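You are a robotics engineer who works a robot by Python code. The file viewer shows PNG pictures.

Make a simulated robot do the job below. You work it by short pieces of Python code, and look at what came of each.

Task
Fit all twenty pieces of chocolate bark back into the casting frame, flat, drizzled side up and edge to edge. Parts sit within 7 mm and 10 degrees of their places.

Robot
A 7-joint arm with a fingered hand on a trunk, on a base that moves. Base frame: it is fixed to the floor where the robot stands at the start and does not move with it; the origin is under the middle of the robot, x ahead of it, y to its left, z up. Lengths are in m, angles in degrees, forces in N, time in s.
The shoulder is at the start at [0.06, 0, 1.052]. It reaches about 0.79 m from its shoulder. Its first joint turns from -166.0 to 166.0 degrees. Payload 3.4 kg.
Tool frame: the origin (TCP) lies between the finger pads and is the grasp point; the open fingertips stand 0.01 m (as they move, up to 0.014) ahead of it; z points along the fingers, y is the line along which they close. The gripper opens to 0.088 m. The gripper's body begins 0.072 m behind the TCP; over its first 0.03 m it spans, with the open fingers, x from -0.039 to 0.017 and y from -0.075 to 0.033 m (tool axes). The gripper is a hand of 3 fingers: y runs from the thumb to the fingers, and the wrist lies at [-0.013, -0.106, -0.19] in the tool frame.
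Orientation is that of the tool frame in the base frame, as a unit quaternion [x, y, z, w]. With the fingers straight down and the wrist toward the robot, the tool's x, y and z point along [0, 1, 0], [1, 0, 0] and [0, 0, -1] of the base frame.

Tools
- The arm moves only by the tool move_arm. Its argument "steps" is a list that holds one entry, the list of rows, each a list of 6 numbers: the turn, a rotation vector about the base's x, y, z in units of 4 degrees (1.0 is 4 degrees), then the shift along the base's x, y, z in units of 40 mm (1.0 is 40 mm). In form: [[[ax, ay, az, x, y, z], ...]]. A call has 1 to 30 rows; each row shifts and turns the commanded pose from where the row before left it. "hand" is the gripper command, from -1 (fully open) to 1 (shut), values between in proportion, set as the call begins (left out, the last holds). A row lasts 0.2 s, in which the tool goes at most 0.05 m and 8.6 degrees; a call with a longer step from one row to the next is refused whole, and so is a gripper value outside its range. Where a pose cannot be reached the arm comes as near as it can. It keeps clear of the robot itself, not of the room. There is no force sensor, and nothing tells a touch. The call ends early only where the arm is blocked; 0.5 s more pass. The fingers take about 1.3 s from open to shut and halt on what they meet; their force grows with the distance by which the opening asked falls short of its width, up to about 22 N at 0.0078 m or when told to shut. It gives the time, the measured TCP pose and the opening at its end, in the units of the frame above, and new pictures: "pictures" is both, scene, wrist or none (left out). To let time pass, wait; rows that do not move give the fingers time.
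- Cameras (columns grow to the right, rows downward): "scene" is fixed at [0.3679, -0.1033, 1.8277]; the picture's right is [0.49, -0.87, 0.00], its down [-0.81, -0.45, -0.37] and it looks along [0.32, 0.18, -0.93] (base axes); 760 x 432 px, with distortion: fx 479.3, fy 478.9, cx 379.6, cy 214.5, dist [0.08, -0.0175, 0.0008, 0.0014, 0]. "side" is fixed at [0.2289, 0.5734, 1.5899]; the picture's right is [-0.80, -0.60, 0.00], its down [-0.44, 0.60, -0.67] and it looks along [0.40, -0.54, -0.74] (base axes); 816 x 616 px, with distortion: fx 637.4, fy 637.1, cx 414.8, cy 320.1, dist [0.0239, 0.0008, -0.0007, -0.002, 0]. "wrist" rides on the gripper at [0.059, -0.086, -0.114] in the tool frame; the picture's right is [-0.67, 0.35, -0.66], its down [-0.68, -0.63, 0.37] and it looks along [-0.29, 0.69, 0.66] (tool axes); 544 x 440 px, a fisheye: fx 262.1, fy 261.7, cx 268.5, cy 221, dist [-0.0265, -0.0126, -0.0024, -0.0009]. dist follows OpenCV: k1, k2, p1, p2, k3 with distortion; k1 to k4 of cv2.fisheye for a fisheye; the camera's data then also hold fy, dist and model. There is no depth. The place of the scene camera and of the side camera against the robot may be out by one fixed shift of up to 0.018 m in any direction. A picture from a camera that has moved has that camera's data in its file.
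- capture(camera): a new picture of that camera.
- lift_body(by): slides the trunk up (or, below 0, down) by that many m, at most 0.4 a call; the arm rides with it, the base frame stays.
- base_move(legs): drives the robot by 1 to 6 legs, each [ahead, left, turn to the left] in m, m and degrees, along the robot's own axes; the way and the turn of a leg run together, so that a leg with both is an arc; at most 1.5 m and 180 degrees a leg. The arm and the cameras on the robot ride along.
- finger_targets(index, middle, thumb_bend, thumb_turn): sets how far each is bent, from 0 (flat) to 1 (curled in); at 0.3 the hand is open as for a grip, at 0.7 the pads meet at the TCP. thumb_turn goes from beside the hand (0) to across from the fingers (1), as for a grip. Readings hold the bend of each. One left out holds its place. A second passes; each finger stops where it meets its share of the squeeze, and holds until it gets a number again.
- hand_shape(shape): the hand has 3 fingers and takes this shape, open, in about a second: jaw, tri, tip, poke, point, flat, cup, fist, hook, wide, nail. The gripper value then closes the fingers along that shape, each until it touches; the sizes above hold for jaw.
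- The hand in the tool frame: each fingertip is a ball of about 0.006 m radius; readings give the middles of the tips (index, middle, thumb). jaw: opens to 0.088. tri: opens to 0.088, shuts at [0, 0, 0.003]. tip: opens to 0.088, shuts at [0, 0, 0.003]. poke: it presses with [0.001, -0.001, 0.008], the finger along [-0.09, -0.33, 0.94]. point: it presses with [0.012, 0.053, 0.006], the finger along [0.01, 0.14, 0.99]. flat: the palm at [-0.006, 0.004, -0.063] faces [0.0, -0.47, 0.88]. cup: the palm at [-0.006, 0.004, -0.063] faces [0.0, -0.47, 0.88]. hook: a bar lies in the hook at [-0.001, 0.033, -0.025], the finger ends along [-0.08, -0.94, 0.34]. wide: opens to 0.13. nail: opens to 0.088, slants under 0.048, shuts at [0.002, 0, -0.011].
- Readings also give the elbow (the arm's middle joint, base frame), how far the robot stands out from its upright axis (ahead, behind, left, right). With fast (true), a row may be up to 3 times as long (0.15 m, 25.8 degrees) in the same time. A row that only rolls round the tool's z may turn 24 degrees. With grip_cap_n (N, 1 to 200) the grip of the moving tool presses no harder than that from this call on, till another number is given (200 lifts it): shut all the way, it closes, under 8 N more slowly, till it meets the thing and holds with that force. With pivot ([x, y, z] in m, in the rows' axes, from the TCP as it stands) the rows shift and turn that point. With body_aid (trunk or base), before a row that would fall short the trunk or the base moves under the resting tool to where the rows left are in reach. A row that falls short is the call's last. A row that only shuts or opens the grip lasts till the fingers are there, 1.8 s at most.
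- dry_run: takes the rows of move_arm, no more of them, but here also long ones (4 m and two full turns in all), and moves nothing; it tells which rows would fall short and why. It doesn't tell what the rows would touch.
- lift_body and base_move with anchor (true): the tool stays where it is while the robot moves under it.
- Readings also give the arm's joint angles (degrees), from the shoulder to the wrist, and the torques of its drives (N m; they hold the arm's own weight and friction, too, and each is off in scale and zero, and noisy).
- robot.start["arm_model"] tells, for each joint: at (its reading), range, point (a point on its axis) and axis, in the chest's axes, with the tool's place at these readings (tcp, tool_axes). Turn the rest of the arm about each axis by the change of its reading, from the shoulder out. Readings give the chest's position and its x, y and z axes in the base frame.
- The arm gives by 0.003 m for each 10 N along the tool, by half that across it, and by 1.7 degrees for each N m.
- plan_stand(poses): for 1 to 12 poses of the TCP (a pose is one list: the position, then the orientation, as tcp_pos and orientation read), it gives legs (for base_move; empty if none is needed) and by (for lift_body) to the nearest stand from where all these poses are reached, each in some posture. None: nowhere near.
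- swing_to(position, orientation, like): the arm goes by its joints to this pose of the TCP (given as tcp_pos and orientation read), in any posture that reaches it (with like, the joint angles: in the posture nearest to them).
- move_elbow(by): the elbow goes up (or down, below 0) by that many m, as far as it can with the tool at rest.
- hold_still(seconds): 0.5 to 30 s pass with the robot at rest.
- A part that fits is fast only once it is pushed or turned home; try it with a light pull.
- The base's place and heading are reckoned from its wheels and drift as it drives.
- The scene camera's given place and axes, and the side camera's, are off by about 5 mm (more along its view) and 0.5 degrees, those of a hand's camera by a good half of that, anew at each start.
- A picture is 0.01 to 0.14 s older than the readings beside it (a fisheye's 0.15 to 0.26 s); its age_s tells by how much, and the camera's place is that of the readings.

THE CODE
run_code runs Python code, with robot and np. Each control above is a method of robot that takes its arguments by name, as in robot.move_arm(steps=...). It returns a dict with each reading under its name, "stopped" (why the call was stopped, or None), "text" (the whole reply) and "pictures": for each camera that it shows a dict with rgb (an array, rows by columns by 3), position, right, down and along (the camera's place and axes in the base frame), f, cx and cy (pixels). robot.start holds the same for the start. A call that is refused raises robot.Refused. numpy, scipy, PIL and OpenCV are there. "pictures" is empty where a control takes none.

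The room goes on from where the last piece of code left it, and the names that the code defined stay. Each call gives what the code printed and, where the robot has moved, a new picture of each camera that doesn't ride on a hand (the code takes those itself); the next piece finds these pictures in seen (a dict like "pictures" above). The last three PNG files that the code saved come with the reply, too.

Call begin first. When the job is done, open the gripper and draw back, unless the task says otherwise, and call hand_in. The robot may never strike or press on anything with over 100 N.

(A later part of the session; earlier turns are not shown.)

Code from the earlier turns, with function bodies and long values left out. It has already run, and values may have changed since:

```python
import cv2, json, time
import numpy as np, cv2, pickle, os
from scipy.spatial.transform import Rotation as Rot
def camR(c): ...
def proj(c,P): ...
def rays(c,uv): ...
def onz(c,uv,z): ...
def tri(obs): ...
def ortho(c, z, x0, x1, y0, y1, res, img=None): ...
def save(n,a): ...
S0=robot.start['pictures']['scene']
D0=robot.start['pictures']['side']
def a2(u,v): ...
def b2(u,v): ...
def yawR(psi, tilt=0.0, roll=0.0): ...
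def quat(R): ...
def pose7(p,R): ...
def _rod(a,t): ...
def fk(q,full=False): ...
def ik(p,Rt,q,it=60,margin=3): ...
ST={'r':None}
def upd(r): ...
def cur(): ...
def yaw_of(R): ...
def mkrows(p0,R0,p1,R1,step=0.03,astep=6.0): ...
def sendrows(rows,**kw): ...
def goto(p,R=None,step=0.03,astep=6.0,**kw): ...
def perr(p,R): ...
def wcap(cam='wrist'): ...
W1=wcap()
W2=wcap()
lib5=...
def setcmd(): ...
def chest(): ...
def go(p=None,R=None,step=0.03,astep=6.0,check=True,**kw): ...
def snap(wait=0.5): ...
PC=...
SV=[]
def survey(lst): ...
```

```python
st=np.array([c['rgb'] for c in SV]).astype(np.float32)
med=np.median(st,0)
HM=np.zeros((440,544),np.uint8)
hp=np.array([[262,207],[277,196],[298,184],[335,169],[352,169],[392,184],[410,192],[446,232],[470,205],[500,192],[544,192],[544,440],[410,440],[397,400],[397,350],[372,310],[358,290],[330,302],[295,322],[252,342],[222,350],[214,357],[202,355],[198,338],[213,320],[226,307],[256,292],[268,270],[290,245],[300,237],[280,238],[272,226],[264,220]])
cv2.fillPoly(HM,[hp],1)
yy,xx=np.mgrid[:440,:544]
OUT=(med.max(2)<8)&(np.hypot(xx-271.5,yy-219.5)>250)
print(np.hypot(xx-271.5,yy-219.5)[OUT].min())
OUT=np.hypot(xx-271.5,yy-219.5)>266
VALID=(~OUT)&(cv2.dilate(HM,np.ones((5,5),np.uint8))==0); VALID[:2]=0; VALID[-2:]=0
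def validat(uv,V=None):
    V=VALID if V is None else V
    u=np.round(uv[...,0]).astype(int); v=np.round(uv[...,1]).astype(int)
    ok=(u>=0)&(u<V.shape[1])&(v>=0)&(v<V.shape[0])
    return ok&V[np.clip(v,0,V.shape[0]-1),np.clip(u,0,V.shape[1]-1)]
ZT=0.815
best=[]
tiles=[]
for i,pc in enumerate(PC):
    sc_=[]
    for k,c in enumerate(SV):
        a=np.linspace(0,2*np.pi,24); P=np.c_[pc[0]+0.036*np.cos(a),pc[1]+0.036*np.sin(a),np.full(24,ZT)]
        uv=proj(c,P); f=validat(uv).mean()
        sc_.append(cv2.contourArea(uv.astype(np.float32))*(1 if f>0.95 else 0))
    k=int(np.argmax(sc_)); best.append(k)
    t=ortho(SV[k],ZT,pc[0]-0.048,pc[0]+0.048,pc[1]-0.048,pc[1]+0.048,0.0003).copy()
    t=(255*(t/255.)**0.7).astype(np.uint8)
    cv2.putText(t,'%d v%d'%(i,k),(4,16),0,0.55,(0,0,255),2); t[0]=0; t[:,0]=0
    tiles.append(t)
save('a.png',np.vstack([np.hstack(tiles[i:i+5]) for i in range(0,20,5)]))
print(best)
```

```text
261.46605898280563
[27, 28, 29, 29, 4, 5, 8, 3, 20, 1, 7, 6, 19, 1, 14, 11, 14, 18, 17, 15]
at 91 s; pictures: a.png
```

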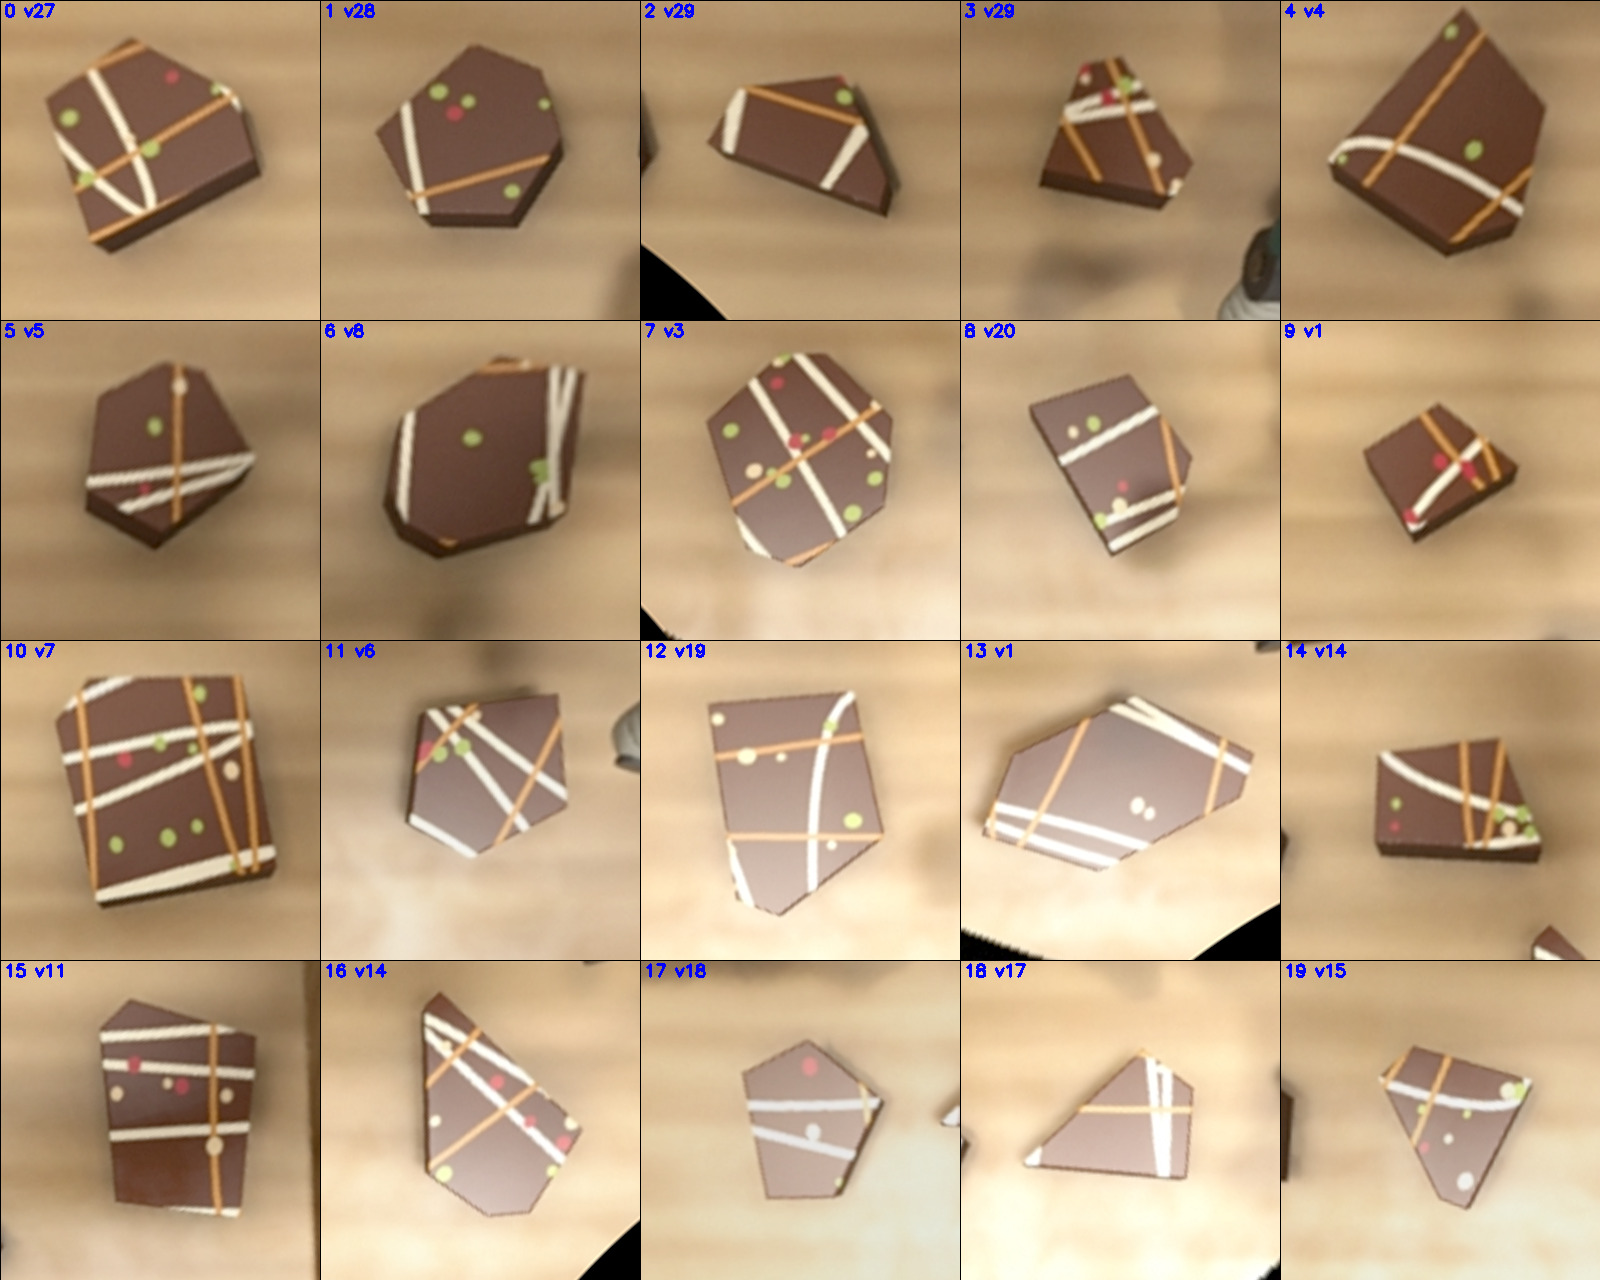

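```python
ann=[[(130,38),(232,92),(250,156),(92,240),(46,98)],[(473,44),(541,68),(557,146),(513,212),(420,212),(376,132)],[(742,88),(843,76),(888,175),(887,202),(709,141)],[(1084,62),(1121,57),(1193,162),(1166,196),(1043,169)],[(1464,8),(1546,106),(1520,213),(1453,243),(1329,160)],
[(168,361),(204,372),(255,459),(158,528),(88,492),(99,396)],[(500,356),(585,372),(565,512),(451,546),(402,514),(407,413)],[(787,353),(826,353),(892,418),(884,507),(797,567),(745,548),(707,421)],[(1031,405),(1130,375),(1192,456),(1178,516),(1115,549)],[(1438,404),(1514,465),(1413,529),(1365,452)],
[(88,680),(242,676),(275,858),(97,901),(56,718)],[(422,708),(558,694),(567,805),(474,857),(410,822)],[(709,704),(853,692),(883,836),(780,915),(737,899)],[(1135,696),(1253,753),(1243,795),(1100,870),(984,836),(1014,756)],[(1379,754),(1503,739),(1540,840),(1376,839)],
[(129,999),(255,1036),(240,1217),(116,1199),(100,1030)],[(441,992),(581,1130),(531,1212),(490,1215),(428,1172),(426,1008)],[(808,1040),(881,1100),(838,1194),(766,1197),(742,1074)],[(1143,1050),(1193,1088),(1186,1177),(1025,1163)],[(1413,1046),(1531,1079),(1467,1207),(1440,1196),(1379,1078)]]
def area(P): return 0.5*np.sum(P[:,0]*np.roll(P[:,1],-1)-P[:,1]*np.roll(P[:,0],-1))
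POLY=[]
for i,a in enumerate(ann):
    a=np.array(a,float)-[320*(i%5),320*(i//5)]+0.5
    P=np.c_[PC[i,0]+0.048-a[:,1]*0.0003,PC[i,1]+0.048-a[:,0]*0.0003]
    if area(P)<0: P=P[::-1].copy()
    POLY.append(P)
print('area',sum(area(P) for P in POLY))
# nominal mount
Ms=[c['tR'].T@camR(c).T for c in SV]; ts=[c['tR'].T@(c['position']-c['tp']) for c in SV]
MR=Rot.from_matrix(np.array(Ms)).mean().as_matrix(); Mt=np.mean(ts,0); print(MR.round(4),Mt.round(5),np.std(ts,0))
from scipy.ndimage import map_coordinates, gaussian_filter
def mkcam(c,p,R,hr,ht):
    d=dict(c); C=R@hr; d['right'],d['down'],d['along']=C[:,0],C[:,1],C[:,2]; d['position']=p+R@ht; return d
def lum(c):
    if 'L' not in c: c['L']=gaussian_filter(c['rgb'][...,:2].astype(np.float32).mean(2),0.5)
    return c['L']
def findedge(L,uv,n,rad,sign):
    s=np.arange(-rad-0.5,rad+0.51,0.25)
    q=uv[:,None,:]+s[None,:,None]*n[:,None,:]
    pr=map_coordinates(L,[q[...,1],q[...,0]],order=1,mode='nearest')
    g=(pr[:,4:]-pr[:,:-4])*np.asarray(sign).reshape(-1,1); ss=s[2:-2]
    k=np.argmax(g,1); ok=(k>1)&(k<len(ss)-2); k=np.clip(k,2,len(ss)-3); ii=np.arange(len(k))
    a,b,c_=g[ii,k-2],g[ii,k],g[ii,k+2]
    off=ss[k]+0.5*np.clip(0.5*(a-c_)/np.minimum(a-2*b+c_,-1e-6),-1,1)
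    return off,b,ok
def dproj(c,X):
    u=proj(c,X); return u,np.stack([(proj(c,X+1e-5*e)-u)/1e-5 for e in np.eye(3)],-1)
def piece_samples(c,P,zb,zt,sp=0.003,mar=0.002):
    # returns edge idx,t,level(1 top/0 bottom),sign
    out=[]
    for e in range(len(P)):
        a,b=P[e],P[(e+1)%len(P)]; Ln=np.linalg.norm(b-a); nn=np.array([(b-a)[1],-(b-a)[0]])/Ln
        m=max(1,int((Ln-2*mar)/sp)); t=(mar+(np.arange(m)+0.5)*(Ln-2*mar)/m)/Ln
        vis=nn@(c['position'][:2]-a)>0
        if vis:
            mid=(a+b)/2; u=proj(c,np.array([np.r_[mid,zt],np.r_[mid,zb],np.r_[mid+(b-a)*0.05,zt]]))
            tv=u[2]-u[0]; tv/=np.linalg.norm(tv); w=abs(tv[0]*(u[1]-u[0])[1]-tv[1]*(u[1]-u[0])[0])
            out+= [(e,x,0,1,nn[0],nn[1]) for x in t]
            if w>3.0: out+=[(e,x,1,-1,nn[0],nn[1]) for x in t]
        else: out+=[(e,x,1,1,nn[0],nn[1]) for x in t]
    return np.array(out)
HR=MR.copy(); HT=Mt.copy(); ZB=0.803; ZT=0.815; BIAS=np.zeros(3)
VP=[c['cp']+np.array([0.001,-0.0005,-0.0018]) for c in SV]; VR=[c['cR'].copy() for c in SV]
MP=[c['position']-camR(c).T@MR.T@Mt for c in SV]; MRo=[camR(c).T@MR.T for c in SV]
voff=np.cumsum([0]+[len(P) for P in POLY]); NV=voff[-1]
def ba(rad,sig,sp=0.0012,sr=0.2):
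    global HR,HT,ZB,ZT,BIAS
    n=len(SV); N=6*n+6+2+3+2*NV; H=np.zeros((N,N)); g=np.zeros(N); allr=[]
    for k,c0 in enumerate(SV):
        lum(c0); c=mkcam(c0,VP[k],VR[k],HR,HT)
        for i,P in enumerate(POLY):
            if np.linalg.norm(P.mean(0)-c['position'][:2])>1.25*(c['position'][2]-ZT): continue
            s=piece_samples(c,P,ZB,ZT); e=s[:,0].astype(int); e2=(e+1)%len(P); t=s[:,1:2]
            X=np.c_[P[e]*(1-t)+P[e2]*t,np.where(s[:,2]>0,ZT,ZB)]
            u,J=dproj(c,X); tv=np.einsum('nij,nj->ni',J[:,:,:2],P[e2]-P[e]); nn=np.c_[tv[:,1],-tv[:,0]]; nn/=np.linalg.norm(nn,axis=1)[:,None]
            nn*=np.sign(np.einsum('ni,nij,nj->n',nn,J[:,:,:2],s[:,4:6]))[:,None]
            off,gm,ok=findedge(c0['L'],u,nn,rad,s[:,3]); ok&=validat(u+3*nn)&validat(u-3*nn)&(gm>6)
            if ok.sum()<4: continue
            ty=np.where(s[:,2]==0,0,np.where(s[:,3]>0,1,2))
            r=(BIAS[ty]-off)[ok]; G=np.einsum('ni,nij->nj',nn,J)[ok]; X=X[ok]; m=len(r)
            A=np.zeros((m,N)); A[:,6*k:6*k+3]=-G; A[:,6*k+3:6*k+6]=-np.cross(X-VP[k],G)
            A[:,6*n:6*n+3]=-G@VR[k]; A[:,6*n+3:6*n+6]=-np.cross(X-c['position'],G)@VR[k]
            ii=np.arange(m); A[ii,6*n+6+s[ok,2].astype(int)]=G[:,2]; A[ii,6*n+8+ty[ok]]=1
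            for d in (0,1):
                A[ii,6*n+11+2*(voff[i]+e[ok])+d]=G[:,d]*(1-t[ok,0]); A[ii,6*n+11+2*(voff[i]+e2[ok])+d]=G[:,d]*t[ok,0]
            w=1/(1+(r/sig)**2)**2/0.6**2
            cols=np.flatnonzero(np.abs(A).sum(0)); A=A[:,cols]
            H[np.ix_(cols,cols)]+=A.T@(A*w[:,None]); g[cols]+=A.T@(w*r); allr.append(r)
        e6=np.r_[VP[k]-MP[k],Rot.from_matrix(VR[k]@MRo[k].T).as_rotvec()]; w6=np.r_[[1/sp**2]*3,[1/np.radians(sr)**2]*3]
        H[range(6*k,6*k+6),range(6*k,6*k+6)]+=w6; g[6*k:6*k+6]+=w6*e6
    dg=np.r_[np.zeros(6*n),[1/0.005**2]*3,[1/0.01**2]*3,[1/0.005**2]*2,[1/0.3**2]*3,[1/0.002**2]*(2*NV)]
    d=-np.linalg.solve(H+np.diag(dg),g)
    for k in range(n): VP[k]=VP[k]+d[6*k:6*k+3]; VR[k]=Rot.from_rotvec(d[6*k+3:6*k+6]).as_matrix()@VR[k]
    HT=HT+d[6*n:6*n+3]; HR=Rot.from_rotvec(d[6*n+3:6*n+6]).as_matrix()@HR; ZB+=d[6*n+6]; ZT+=d[6*n+7]; BIAS=BIAS+d[6*n+8:6*n+11]
    for i in range(20): POLY[i]=POLY[i]+d[6*n+11+2*voff[i]:6*n+11+2*voff[i+1]].reshape(-1,2)
    r=np.concatenate(allr); print(rad,len(r),'mad',np.median(abs(r)).round(3),'z',round(ZB,4),round(ZT,4),'HT',((HT-Mt)*1e3).round(2),np.degrees(Rot.from_matrix(HR@MR.T).as_rotvec()).round(2),BIAS.round(2))
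t0=time.time()
for rad,sig in [(7,5),(7,4),(6,3),(5,3),(4,2),(4,2),(3,1.5),(3,1.2),(2.5,1),(2,1),(2,0.8),(2,0.8)]: ba(rad,sig)
print(time.time()-t0)
```

```text
area 0.037159605
[[-0.6694 -0.6859 -0.2853]
 [ 0.3488 -0.6293  0.6945]
 [-0.6559  0.3654  0.6605]] [ 0.05918 -0.08428 -0.11416] [0.00096507 0.00097986 0.00094943]
7 8272 mad 2.345 z 0.801 0.815 HT [-0.2  -2.13 -2.06] [-0.43 -0.17  0.02] [-0.82 -0.84 -0.55]
7 9273 mad 0.88 z 0.8012 0.8148 HT [-0.64 -1.03 -4.22] [-0.05 -0.11  0.08] [-0.65 -0.69 -0.62]
6 9648 mad 0.532 z 0.802 0.8147 HT [-0.98 -0.4  -4.97] [ 0.11 -0.09  0.1 ] [-0.3  -0.44 -0.53]
5 9599 mad 0.382 z 0.8026 0.8148 HT [-1.27 -0.05 -5.31] [ 0.17 -0.07  0.13] [-0.04 -0.29 -0.46]
4 9410 mad 0.322 z 0.8028 0.8148 HT [-1.38  0.05 -5.33] [ 0.16 -0.11  0.14] [ 0.03 -0.09 -0.37]
4 9374 mad 0.252 z 0.8029 0.8148 HT [-1.49  0.1  -5.26] [ 0.15 -0.13  0.15] [ 0.03 -0.01 -0.36]
3 9213 mad 0.22 z 0.8029 0.8148 HT [-1.59  0.1  -5.15] [ 0.13 -0.17  0.14] [ 0.02  0.12 -0.3 ]
3 9161 mad 0.192 z 0.8028 0.8148 HT [-1.67  0.01 -5.  ] [ 0.08 -0.19  0.14] [-0.02  0.18 -0.26]
2.5 9030 mad 0.171 z 0.8027 0.8148 HT [-1.77 -0.05 -4.87] [ 0.05 -0.2   0.14] [-0.05  0.21 -0.23]
2 8931 mad 0.161 z 0.8027 0.8147 HT [-1.85 -0.07 -4.78] [ 0.03 -0.19  0.14] [-0.05  0.23 -0.22]
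2 8929 mad 0.157 z 0.8026 0.8147 HT [-1.92 -0.08 -4.71] [ 0.01 -0.19  0.14] [-0.06  0.25 -0.2 ]
2 8954 mad 0.153 z 0.8026 0.8147 HT [-1.98 -0.08 -4.64] [ 0.   -0.19  0.15] [-0.06  0.26 -0.19]
12.00487732887268
at 91 s; pictures: none, as the robot has not moved
```

```python
for _ in range(6): ba(2,0.8)
VPa=np.array(VP); use=[k for k in range(len(SV)) if k not in (33,34,35,38,32,25,31,37,36)]
for nm,Q in [('cam',np.array(MP)),('tp',np.array([c['tp'] for c in SV])),('cmd',np.array([c['cp'] for c in SV]))]:
    d=(VPa-Q)[use]*1e3; print(nm,d.mean(0).round(2),d.std(0).round(2))
for nm,Q in [('cam',MRo),('tp',[c['tR'] for c in SV]),('cmd',[c['cR'] for c in SV])]:
    d=np.array([np.degrees(Rot.from_matrix(VR[k]@Q[k].T).as_rotvec()) for k in use]); print(nm,d.mean(0).round(2),d.std(0).round(2))
for k in use: print(k,SV[k]['cp'],round(yaw_of(SV[k]['cR'])),((VP[k]-SV[k]['cp'])*1e3).round(1),np.degrees(Rot.from_matrix(VR[k]@SV[k]['cR'].T).as_rotvec()).round(2))
for i,P in enumerate(POLY):
    E=np.roll(P,-1,0)-P; L=np.linalg.norm(E,axis=1); a=np.degrees(np.arctan2(E[:,1],E[:,0])); ang=180-((a-np.roll(a,1))%360)
    print(i,' '.join('<%.0f> %.1f'%(x,l*1e3) for x,l in zip(ang,L)))
print(sum(area(P) for P in POLY))
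```

```text
2 8934 mad 0.151 z 0.8025 0.8147 HT [-2.04 -0.07 -4.57] [-0.   -0.18  0.15] [-0.07  0.27 -0.18]
2 8942 mad 0.15 z 0.8025 0.8146 HT [-2.08 -0.06 -4.52] [-0.01 -0.17  0.15] [-0.07  0.28 -0.17]
2 8935 mad 0.151 z 0.8024 0.8146 HT [-2.1  -0.06 -4.48] [-0.01 -0.17  0.16] [-0.07  0.28 -0.16]
2 8940 mad 0.15 z 0.8024 0.8146 HT [-2.13 -0.06 -4.45] [-0.02 -0.16  0.16] [-0.07  0.28 -0.16]
2 8951 mad 0.151 z 0.8024 0.8146 HT [-2.14 -0.06 -4.42] [-0.02 -0.16  0.16] [-0.07  0.28 -0.16]
2 8956 mad 0.149 z 0.8024 0.8145 HT [-2.15 -0.06 -4.39] [-0.02 -0.16  0.16] [-0.07  0.29 -0.16]
cam [ 0.04  0.04 -0.03] [0.65 0.59 0.56]
tp [0.25 0.16 0.01] [0.61 0.81 0.77]
cmd [ 1.3  -0.11 -1.81] [0.84 1.01 0.87]
cam [ 0.01 -0.02  0.01] [0.07 0.07 0.07]
tp [ 0.02 -0.03  0.02] [0.1  0.08 0.09]
cmd [-0.02  0.02  0.07] [0.2  0.16 0.14]
0 [ 0.64 -0.1   0.88] 0 [-0.4  0.3 -1.9] [-0.06 -0.05 -0.13]
1 [ 0.7  -0.1   0.87] 0 [ 0.2  0.4 -2. ] [ 0.15 -0.   -0.03]
2 [ 0.78 -0.1   0.87] 0 [ 1.   0.8 -1.3] [ 0.14 -0.06 -0.12]
3 [ 0.84 -0.04  0.87] 0 [ 0.4  0.2 -2.6] [ 0.06  0.02 -0.13]
4 [ 0.84 -0.13  0.87] -10 [ 2.2  0.3 -3.3] [0.02 0.08 0.32]
5 [ 0.82 -0.22  0.87] -20 [ 1.9  0.8 -2.1] [ 0.17  0.1  -0.15]
6 [ 0.78 -0.3   0.87] -25 [ 2.3  1.  -1.1] [0.36 0.07 0.23]
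7 [ 0.72 -0.22  0.87] -10 [ 1.6  1.9 -1.3] [0.08 0.08 0.24]
8 [ 0.8  -0.29  0.87] -35 [ 1.3 -1.6 -2.3] [ 0.33 -0.06 -0.04]
9 [ 0.72 -0.32  0.87] -20 [ 0.6 -2.2 -0.7] [-0.27 -0.01  0.24]
10 [ 0.64 -0.3   0.87] 0 [ 0.4 -1.9 -2. ] [-0.18 -0.21  0.16]
11 [ 0.62 -0.36  0.87] -20 [ 0.5 -0.7 -0.5] [ 0.01 -0.12  0.02]
12 [ 0.57 -0.28  0.87] -10 [ 1.2 -1.7 -0.9] [0.05 0.31 0.01]
13 [ 0.56 -0.2   0.87] 10 [ 0.   0.2 -2.2] [0.14 0.07 0.11]
14 [ 0.64 -0.22  0.87] 10 [ 0.6  0.  -1. ] [0.25 0.03 0.16]
15 [ 0.6  -0.14  0.87] 40 [-0.1 -0.7 -1.7] [-0.09 -0.2   0.1 ]
16 [ 0.56 -0.08  0.87] 70 [ 1.2 -1.9 -2.9] [-0.13 -0.28 -0.11]
17 [0.58 0.   0.87] 60 [ 1.7  0.4 -1.2] [-0.22 -0.18 -0.06]
18 [0.55 0.06 0.87] 90 [ 2.5 -1.1 -2.2] [-0.02 -0.21  0.16]
19 [0.66 0.   0.87] 20 [ 1.5 -0.5 -1.3] [-0.53 -0.03  0.09]
20 [0.73 0.   0.87] 0 [ 0.9 -0.7 -2.8] [-0.41  0.02  0.06]
21 [0.8  0.02 0.87] 10 [ 1.7  0.  -3.2] [-0.23 -0.2   0.15]
22 [0.85 0.05 0.87] 0 [ 1.7 -0.  -3.6] [-0.2   0.08  0.04]
23 [0.84 0.13 0.87] 10 [ 2.4  0.4 -1.5] [-0.2   0.14 -0.02]
24 [0.81 0.22 0.87] 20 [ 1.7 -0.9 -2.7] [-0.06  0.28 -0.02]
26 [0.81 0.27 0.87] 5 [ 0.9  0.6 -2. ] [-0.17  0.28  0.12]
27 [0.84 0.19 0.87] 0 [ 2.5 -0.7 -1.9] [-0.11  0.26  0.29]
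28 [0.85 0.09 0.86] -10 [ 2.2 -0.9 -1.8] [-0.05  0.3   0.3 ]
29 [ 0.87 -0.01  0.86] -10 [ 1.6  1.  -1.3] [0.05 0.23 0.31]
30 [0.75 0.12 0.88] 0 [ 3.1 -0.3 -1.8] [ 0.1   0.07 -0.04]
39 [0.62 0.1  0.9 ] -40 [ 1.4  1.  -2. ] [ 0.07 -0.08  0.08]
40 [ 0.58 -0.05  0.88] -60 [ 1.1  1.7 -0.5] [ 0.2  -0.13 -0.03]
41 [ 0.68 -0.05  0.88] -60 [1.7 1.  0.5] [ 0.26  0.02 -0.04]
42 [0.68 0.05 0.88] 0 [ 0.4 -0.1 -2.5] [-0.08  0.18  0.11]
0 <96> 48.4 <80> 56.3 <102> 17.9 <139> 31.9 <122> 36.6
1 <104> 28.5 <119> 28.5 <123> 28.6 <129> 21.8 <129> 22.3 <117> 40.6
2 <98> 48.4 <83> 9.2 <144> 34.6 <106> 29.8 <109> 21.5
3 <81> 41.6 <108> 14.1 <105> 42.2 <121> 5.9 <125> 34.4
4 <83> 45.2 <128> 23.0 <120> 36.1 <127> 40.1 <81> 63.2
5 <124> 29.0 <112> 26.6 <113> 36.7 <96> 32.2 <131> 12.5 <142> 22.4
6 <136> 33.6 <107> 18.9 <134> 38.1 <113> 45.0 <78> 35.3 <152> 18.4
7 <114> 40.9 <129> 17.2 <123> 33.1 <131> 27.0 <129> 30.3 <115> 20.8 <159> 22.2
8 <91> 22.1 <133> 20.3 <128> 31.8 <111> 32.5 <77> 52.7
9 <91> 29.2 <90> 39.2 <69> 31.7 <110> 27.7
10 <129> 56.3 <92> 56.5 <90> 59.8 <99> 46.9 <129> 16.7
11 <111> 21.5 <124> 33.9 <113> 40.0 <87> 40.8 <106> 39.5
12 <118> 14.2 <123> 40.8 <116> 45.7 <97> 45.2 <87> 61.5
13 <137> 26.9 <86> 38.2 <135> 48.8 <138> 8.0 <94> 47.8 <129> 32.8
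14 <90> 52.2 <67> 37.2 <103> 38.1 <100> 27.4
15 <129> 53.1 <104> 38.5 <87> 56.4 <102> 40.8 <118> 13.4
16 <146> 50.7 <127> 21.9 <140> 13.3 <127> 28.3 <104> 63.1 <75> 8.7
17 <106> 39.3 <100> 20.9 <115> 33.7 <105> 28.4 <114> 22.9
18 <48> 51.4 <89> 28.0 <124> 19.9 <98> 52.2
19 <98> 42.9 <138> 9.2 <95> 45.0 <79> 36.7 <130> 15.3
0.03982889595479523
at 91 s; pictures: none, as the robot has not moved
```

```python
CAM=[mkcam(SV[k],VP[k],VR[k],HR,HT) for k in range(len(SV))]
def crop(img,u,v,h,s):
    M=np.array([[s,0,-s*(u-h)+ (s-1)/2],[0,s,-s*(v-h)+(s-1)/2]],float); return cv2.warpAffine(img,M,(int(2*h*s),int(2*h*s)),flags=cv2.INTER_CUBIC)
T=[crop(SV[k]['rgb'],u,v,40,5) for k,u,v in [(26,100,240),(36,140,250),(35,108,380),(19,135,145),(30,150,350),(20,40,200),(33,125,230),(34,185,250)]]
save('a.png',np.vstack([np.hstack(T[:4]),np.hstack(T[4:])]))
save('b.png',ortho(CAM[38],0.815,0.50,0.81,0.08,0.44,0.0004))
```

```text
at 91 s; pictures: a.png, b.png
```

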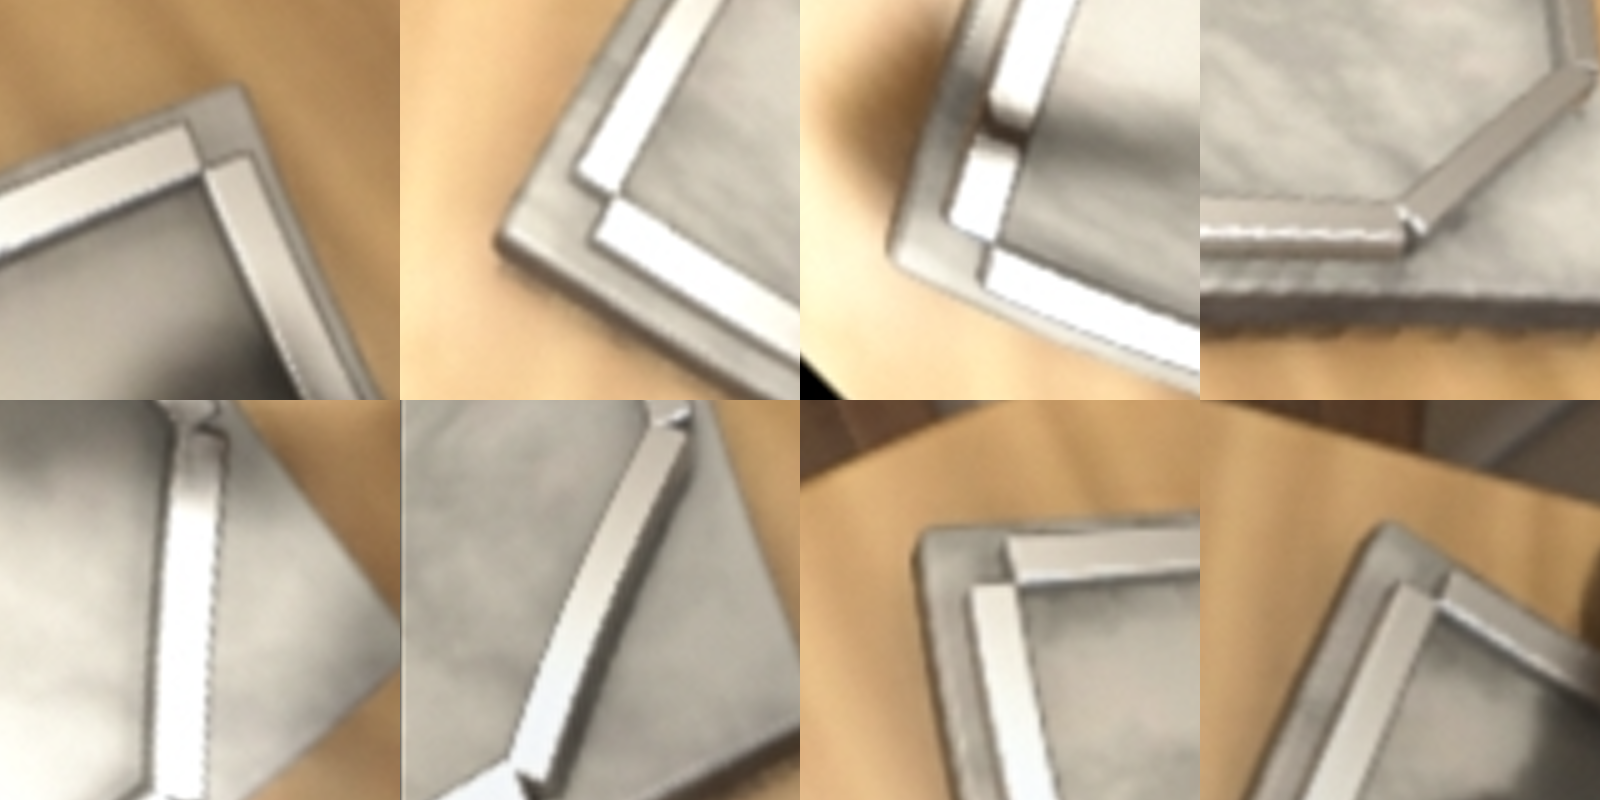

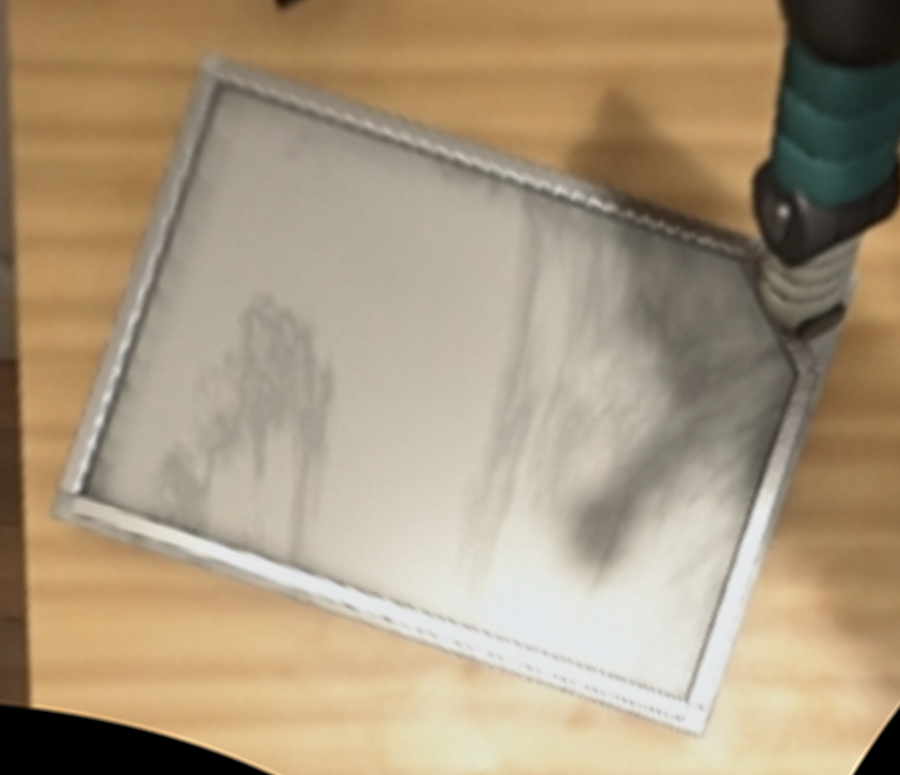

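```python
cen={26:(100,240),36:(140,250),35:(108,380),19:(135,145),30:(150,350),20:(40,200),33:(125,230),34:(185,250)}
def cp_(k,x,y): u,v=cen[k]; return (CAM[k],[u-40+(x-2)/5,v-40+(y-2)/5])
for nm,o in [('NR in',[cp_(36,215,195),cp_(35,195,242)]),('NL in',[cp_(33,215,183),cp_(34,237,197)]),('ch R',[cp_(19,205,207),cp_(20,112,362),cp_(30,152,393)]),('ch F',[cp_(19,377,66),cp_(20,252,22),cp_(30,178,25)]),
    ('slab NR',[cp_(36,97,237),cp_(35,88,258)]),('slab NL',[cp_(33,120,128),cp_(34,187,120)])]:
    P,e=tri(o); print(nm,P.round(4),np.round(e,4), [onz(c,u,0.8145).round(4)[:2] for c,u in o])
for z in (0.8105,0.8145): print(onz(*cp_(26,202,170),z),onz(*cp_(26,240,85),z))
```

```text
NR in [0.5296 0.1661 0.8216] [0.0005 0.0005] [array([0.5307, 0.1687]), array([0.5309, 0.1645])]
NL in [0.6089 0.4052 0.825 ] [0.0001 0.0001] [array([0.613 , 0.4077]), array([0.6136, 0.4095])]
ch R [0.6597 0.1215 0.8208] [0.0008 0.0003 0.0009] [array([0.6642, 0.1251]), array([0.6602, 0.1237]), array([0.6586, 0.1202])]
ch F [0.7061 0.1448 0.8201] [0.001  0.0008 0.0003] [array([0.7118, 0.1481]), array([0.7075, 0.1481]), array([0.7072, 0.1441])]
slab NR [0.5145 0.1586 0.8117] [0.0005 0.0005] [array([0.5137, 0.1578]), array([0.5149, 0.1591])]
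slab NL [0.6051 0.4229 0.809 ] [0.0004 0.0004] [array([0.6029, 0.4213]), array([0.6034, 0.4202])]
[0.77735974 0.35196314 0.8105    ] [0.79012522 0.35779632 0.8105    ]
[0.77611284 0.3512434  0.8145    ] [0.78858868 0.35694422 0.8145    ]
at 91 s; pictures: none, as the robot has not moved
```

```python
from scipy.optimize import least_squares
# frame coords: origin near-left inner corner, u to the right (long), v far (short)
def offs(P,d):
    E=np.roll(P,-1,0)-P; N=np.c_[E[:,1],-E[:,0]]/np.linalg.norm(E,axis=1)[:,None]; d=np.broadcast_to(d,len(P)); out=[]
    for i in range(len(P)):
        out.append(np.linalg.solve(np.array([N[i-1],N[i]]),[N[i-1]@P[i]+d[i-1],N[i]@P[i]+d[i]]))
    return np.array(out)
def R2(a): a=np.radians(a); return np.array([[np.cos(a),-np.sin(a)],[np.sin(a),np.cos(a)]])
FP=np.array([0.6103,0.406,-108.6,0.2535,0.173,0.037,0.037,0.006,0.012,0.8124,0.8200])
def fr_in(F): L,W,a,b=F[3:7]; return np.array([[0,0],[L,0],[L,W-b],[L-a,W],[0,W]])
def fr_edges(F):
    I=fr_in(F); L,W=F[3:5]; m=F[8]; S=np.array([[-m,-m],[L+m,-m],[L+m,W+m],[-m,W+m]]); out=[]
    for e in range(5):
        a,b=I[e],I[(e+1)%5]; n=np.array([(b-a)[1],-(b-a)[0]]); n/=np.linalg.norm(n)
        out+=[(a,b,F[10],-n,0),(a+n*F[7],b+n*F[7],F[10],n,0),(a,b,F[9],-n,1),(a+n*F[7],b+n*F[7],F[9],n,1)]
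    for e in range(4):
        a,b=S[e],S[(e+1)%4]; n=np.array([(b-a)[1],-(b-a)[0]]); n/=np.linalg.norm(n)
        out+=[(a,b,F[9],n,2),(a,b,ZB,n,1)]
    R=R2(F[2]); return [(np.r_[R@a+F[:2],z],np.r_[R@b+F[:2],z],R@n,ty) for a,b,z,n,ty in out]
def draw_frame(c,F,u,v,h,s):
    im=crop(c['rgb'],u,v,h,s).copy()
    for a,b,n,ty in fr_edges(F):
        if ty==1 and n@(c['position']-a)[:2]<0: continue
        t=np.linspace(0,1,int(np.linalg.norm(b-a)/0.003))[:,None]; q=(proj(c,a*(1-t)+b*t)-[u-h,v-h])*s+(s-1)/2
        for x in q:
            if abs(x).max()<3000: cv2.circle(im,(int(round(x[0])),int(round(x[1]))),1,[(255,0,0),(0,0,255),(0,160,0)][ty],-1)
    return im
T=[draw_frame(CAM[k],FP,u,v,40,5) for k,u,v in [(26,100,240),(36,140,250),(17,180,110),(19,135,145),(30,150,350),(20,40,200),(33,125,230),(39,170,240)]]
save('a.png',np.vstack([np.hstack(T[:4]),np.hstack(T[4:])]))
```

```text
at 91 s; pictures: a.png
```

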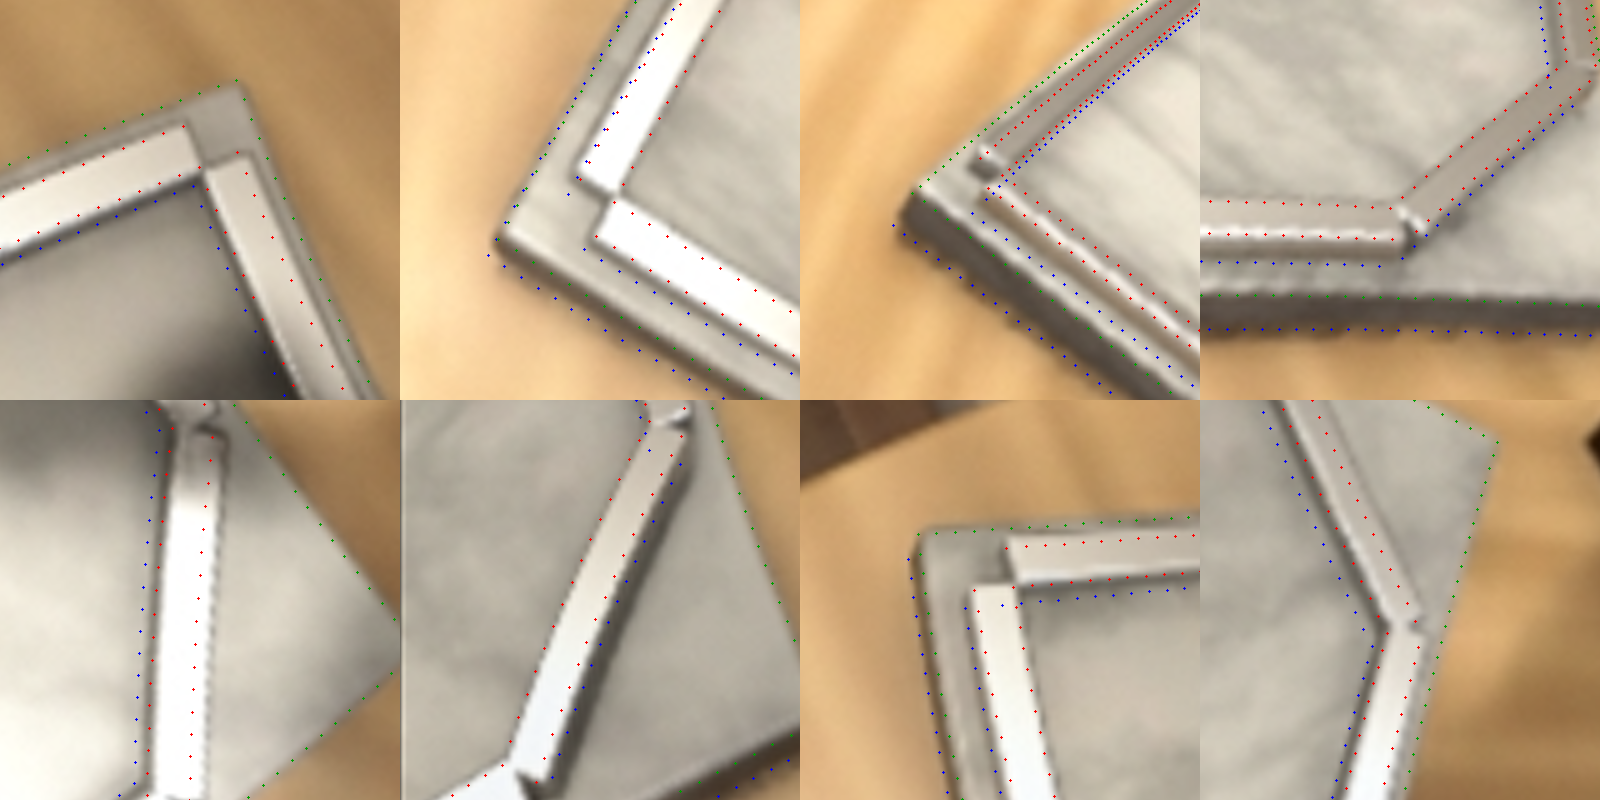

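```python
FV=[17,19,20,24,25,26,30,31,32,33,34,35,36,37,38,39,0,16,18]
def frame_meas(c,F,rad,V=None,sp=0.004,skip=None):
    out=[]
    for j,(a,b,n,ty) in enumerate(fr_edges(F)):
        if ty==1 and n@(c['position']-a)[:2]<0.25*(c['position'][2]-a[2]): continue
        if skip is not None and skip(j,ty): continue
        Ln=np.linalg.norm(b-a); t=np.linspace(0.004/Ln,1-0.004/Ln,int(Ln/sp))[:,None]; X=a*(1-t)+b*t
        u,J=dproj(c,X); tv=J@(b-a); nn=np.c_[tv[:,1],-tv[:,0]]; nn/=np.linalg.norm(nn,axis=1)[:,None]
        sc=np.einsum('ni,nij,j->n',nn,J[:,:,:2],n); nn*=np.sign(sc)[:,None]
        ok=validat(u+3*nn,V)&validat(u-3*nn,V)&(abs(sc)>650)
        if ok.sum()<3: continue
        if ty==2 or (j>=20 and ty==1):   # slab outline against the wood: use colour
            vis=n@(c['position']-a)[:2]>0
            if 'C' not in c: f=c['rgb'].astype(np.float32); c['C']=gaussian_filter(200*(f[...,0]-f[...,2])/(f[...,0]+f[...,2]+10),0.5)
        o1,g1,k1=findedge(lum(c),u,nn,rad,1); o2,g2,k2=findedge(lum(c),u,nn,rad,-1)
        off=np.where(g1>g2,o1,o2); ok&=np.where(g1>g2,k1,k2)&(np.maximum(g1,g2)>8)
        if ty==2 and not vis:
            off,gg,kk=findedge(c['C'],u,nn,rad,1); ok=validat(u+3*nn,V)&validat(u-3*nn,V)&(abs(sc)>650)&kk&(gg>5)
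        if ok.sum(): out.append((j,t[ok],(u+off[:,None]*nn)[ok],nn[ok]))
    return out
def pert(c,d):
    e=dict(c); Q=Rot.from_rotvec(d[3:6]).as_matrix()
    for k in ('right','down','along'): e[k]=Q@c[k]
    e['position']=c['position']+d[:3]; return e
def frame_res(c,F,M):
    E=fr_edges(F); X=np.vstack([E[j][0]*(1-t)+E[j][1]*t for j,t,_,_ in M])
    return np.einsum('ni,ni->n',proj(c,X)-np.vstack([m[2] for m in M]),np.vstack([m[3] for m in M]))
FP=np.array([0.6103,0.406,-108.6,0.2545,0.173,0.037,0.037,0.006,0.012,0.8124,0.8185])
DV={k:np.zeros(6) for k in FV}; fs=np.array([1e-3,1e-3,0.3]+[1e-3]*8)
for rad,sig in [(2.5,1.5),(2,1),(2,1),(1.5,0.8),(1.5,0.6),(1.5,0.6),(1.5,0.5),(1.5,0.5)]:
    N=11+6*len(FV); H=np.zeros((N,N)); g=np.zeros(N); rr=[]
    for a,k in enumerate(FV):
        c=pert(CAM[k],DV[k]); M=frame_meas(c,FP,rad)
        sg=np.array([0.0007]*3+[0.0012]*3) if k>=31 and k<=38 or k==25 else np.array([0.0003]*3+[0.001]*3)
        sl=np.r_[np.arange(11),11+6*a+np.arange(6)]
        H[sl[11:],sl[11:]]+=1/sg**2; g[sl[11:]]+=DV[k]/sg**2
        if not M: continue
        r=frame_res(c,FP,M); rr.append(r)
        J=np.array([(frame_res(c,FP+fs*0.01*e,M)-r)/(fs@e*0.01) for e in np.eye(11)]+[(frame_res(pert(c,1e-5*e),FP,M)-r)/1e-5 for e in np.eye(6)]).T
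        w=1/(1+(r/sig)**2)**2/1.5**2; H[np.ix_(sl,sl)]+=J.T@(J*w[:,None]); g[sl]+=J.T@(w*r)
    d=-np.linalg.solve(H+1e-3*np.eye(N),g); FP=FP+d[:11]
    for a,k in enumerate(FV): DV[k]=DV[k]+d[11+6*a:17+6*a]
    r=np.concatenate(rr); print(len(r),np.median(abs(r)).round(2),FP.round(4).tolist())
T=[draw_frame(pert(CAM[k],DV[k]),FP,u,v,40,5) for k,u,v in [(26,100,240),(36,140,250),(17,180,110),(19,135,145),(30,150,350),(20,40,200),(33,125,230),(39,170,240)]]
save('a.png',np.vstack([np.hstack(T[:4]),np.hstack(T[4:])]))
print(area(fr_in(FP)),sum(area(P) for P in POLY),sum(np.linalg.norm(np.roll(P,1,0)-P,axis=1).sum() for P in POLY))
```

```text
4211 0.9 [0.6102, 0.4056, -108.612, 0.2538, 0.173, 0.0367, 0.0367, 0.0064, 0.0119, 0.8141, 0.8201]
4293 0.39 [0.6101, 0.4056, -108.5986, 0.2535, 0.1731, 0.0365, 0.0364, 0.0066, 0.0119, 0.8144, 0.8205]
4433 0.29 [0.61, 0.4056, -108.5925, 0.2533, 0.1732, 0.0363, 0.0362, 0.0067, 0.0119, 0.8143, 0.8206]
4289 0.26 [0.61, 0.4056, -108.591, 0.2532, 0.1732, 0.0363, 0.0361, 0.0068, 0.0119, 0.8142, 0.8205]
4304 0.25 [0.6101, 0.4056, -108.5924, 0.2532, 0.1732, 0.0363, 0.036, 0.0068, 0.0119, 0.8141, 0.8205]
4294 0.25 [0.6101, 0.4056, -108.5934, 0.2532, 0.1732, 0.0363, 0.036, 0.0068, 0.0119, 0.8141, 0.8205]
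4295 0.25 [0.6101, 0.4056, -108.5954, 0.2531, 0.1732, 0.0363, 0.036, 0.0068, 0.0119, 0.8141, 0.8205]
4289 0.25 [0.6101, 0.4056, -108.5962, 0.2531, 0.1732, 0.0363, 0.036, 0.0068, 0.0119, 0.8141, 0.8205]
0.043184944375581666 0.03982889595479523 3.4883666071462733
at 91 s; pictures: a.png
```

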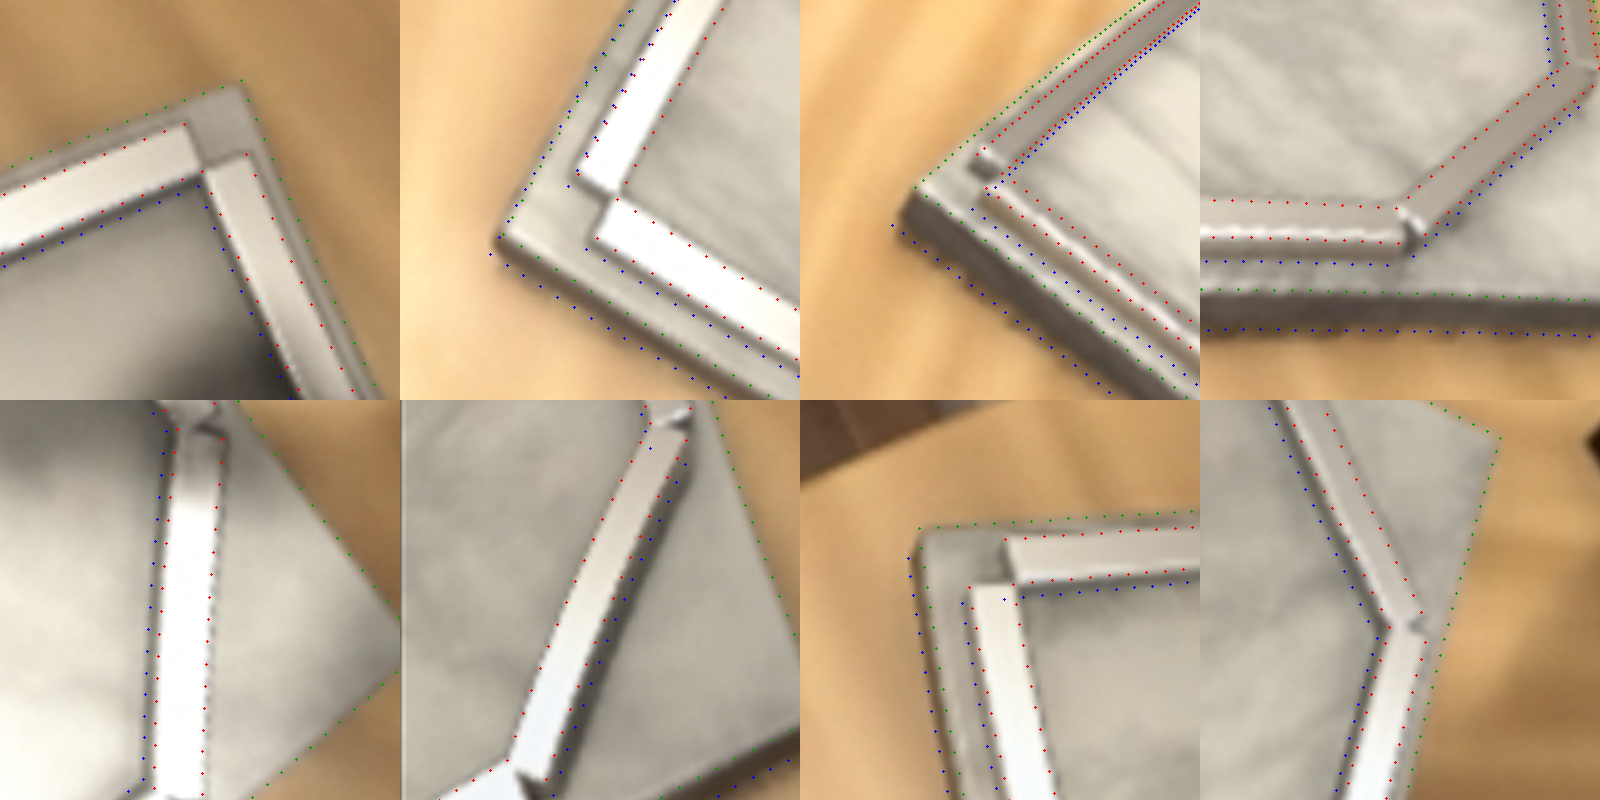

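```python
def centroid(P):
    x,y=P.T; x2,y2=np.roll(x,-1),np.roll(y,-1); cr=x*y2-x2*y; return np.array([((x+x2)*cr).sum(),((y+y2)*cr).sum()])/(3*cr.sum())
CEN=np.array([centroid(P) for P in POLY]); SH=[(P-c)*1e3 for P,c in zip(POLY,CEN)]   # mm, body frame = start orientation
CELL=[offs(P,0.6) for P in SH]
FIN=fr_in(np.r_[FP[:3],0.2538,0.1738,0.0363,0.0363])*1e3; OUTL=offs(FIN,-2.0)
def T2(P,x): return P@R2(x[2]).T+x[:2]
def nrm(P): E=np.roll(P,-1,0)-P; return np.c_[E[:,1],-E[:,0]]/np.linalg.norm(E,axis=1)[:,None]
def sep(A,B):
    return max(((B[None]-A[:,None])*nrm(A)[:,None]).sum(2).min(1).max(),((A[None]-B[:,None])*nrm(B)[:,None]).sum(2).min(1).max())
ON=nrm(OUTL)
def outside(A): return ((A[None]-OUTL[:,None])*ON[:,None]).sum(2).max()
def rigid(A,B,w=None):
    w=np.ones(len(A)) if w is None else w
    a=np.average(A,0,w); b=np.average(B,0,w); M=((A-a)*w[:,None]).T@(B-b); th=np.degrees(np.arctan2(M[0,1]-M[1,0],M[0,0]+M[1,1])); return np.r_[b-R2(th)@a,th]
def openedges(pl):
    Ws={i:T2(CELL[i],x) for i,x in pl.items()}; ed=[(i,W[e],W[(e+1)%len(W)]) for i,W in Ws.items() for e in range(len(W))]; out=[]
    for i,a,b in ed:
        d=(np.array([a,b])[None]-OUTL[:,None]); d=(d*ON[:,None]).sum(2)
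        if (abs(d).max(1)<4).any(): continue
        if any(j!=i and np.linalg.norm(a-d_)<4 and np.linalg.norm(b-c_)<4 for j,c_,d_ in ed): continue
        out.append((a,b))
    return Ws,out
def expand(pl):
    Ws,oe=openedges(pl); bestc=None
    for a,b in oe:
        L=np.linalg.norm(b-a)
        if L<18: continue
        cands=[]
        for j in range(20):
            if j in pl: continue
            C=CELL[j]
            for e in range(len(C)):
                A=C[[e,(e+1)%len(C)]]; dl=np.linalg.norm(A[1]-A[0])-L
                if abs(dl)>2.5: continue
                x=rigid(A,np.array([b,a])); W=T2(C,x); o=outside(W)
                if o>3.5: continue
                pen=max([0]+[-sep(W,Q) for Q in Ws.values()])
                if pen>3.5: continue
                # refit with all near vertices
                AV=np.vstack(list(Ws.values())); D=np.linalg.norm(W[:,None]-AV[None],axis=2); ia,ib=np.nonzero(D<4); x=rigid(C[ia],AV[ib])
                nm=(D.min(1)<4).sum(); nb=(abs(((W[None]-OUTL[:,None])*ON[:,None]).sum(2)).min(0)<3).sum()
                cands.append((abs(dl)+0.5*pen+0.5*max(o,0)-1.5*(nm-2)-1.0*nb,j,x))
        if not cands: return []
        key=(min(c[0] for c in cands)+0.3*len(cands))
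        if bestc is None or key<bestc[0]: bestc=(key,cands)
    return bestc[1] if bestc else []
beam=[]
for cidx in (0,1,4):
  for j in range(20):
    C=CELL[j]
    for v in range(len(C)):
        e1=C[(v+1)%len(C)]-C[v]; e0=C[v-1]-C[v]
        if abs(np.degrees(np.arccos(e1@e0/np.linalg.norm(e1)/np.linalg.norm(e0)))-90)<2.5:
            t=OUTL[(cidx+1)%5]-OUTL[cidx]; th=np.degrees(np.arctan2(t[1],t[0])-np.arctan2(e1[1],e1[0]))
            beam.append((0,{j:np.r_[OUTL[cidx]-R2(th)@C[v],th]}))
t0=time.time()
for depth in range(19):
    nb=[(s+c,{**pl,j:x}) for s,pl in beam for c,j,x in expand(pl)]
    if not nb: print('dead',depth); break
    beam=sorted(nb,key=lambda z:z[0])[:40]
print(len(beam),[(round(b[0],1),len(b[1])) for b in beam[:8]],time.time()-t0)
SOL=beam[0][1]; print({i:x.round(1).tolist() for i,x in SOL.items()})
```

```text
dead 5
1 [(np.float64(-5.3), 6)] 3.070549726486206
{10: [222.1, 34.3, 79.8], 15: [169.9, 33.2, 97.6], 8: [131.9, 25.9, -106.7], 9: [97.8, 15.8, 59.0], 18: [60.2, 17.5, 94.6], 14: [31.8, 30.7, 140.8]}
at 91 s; pictures: none, as the robot has not moved
```

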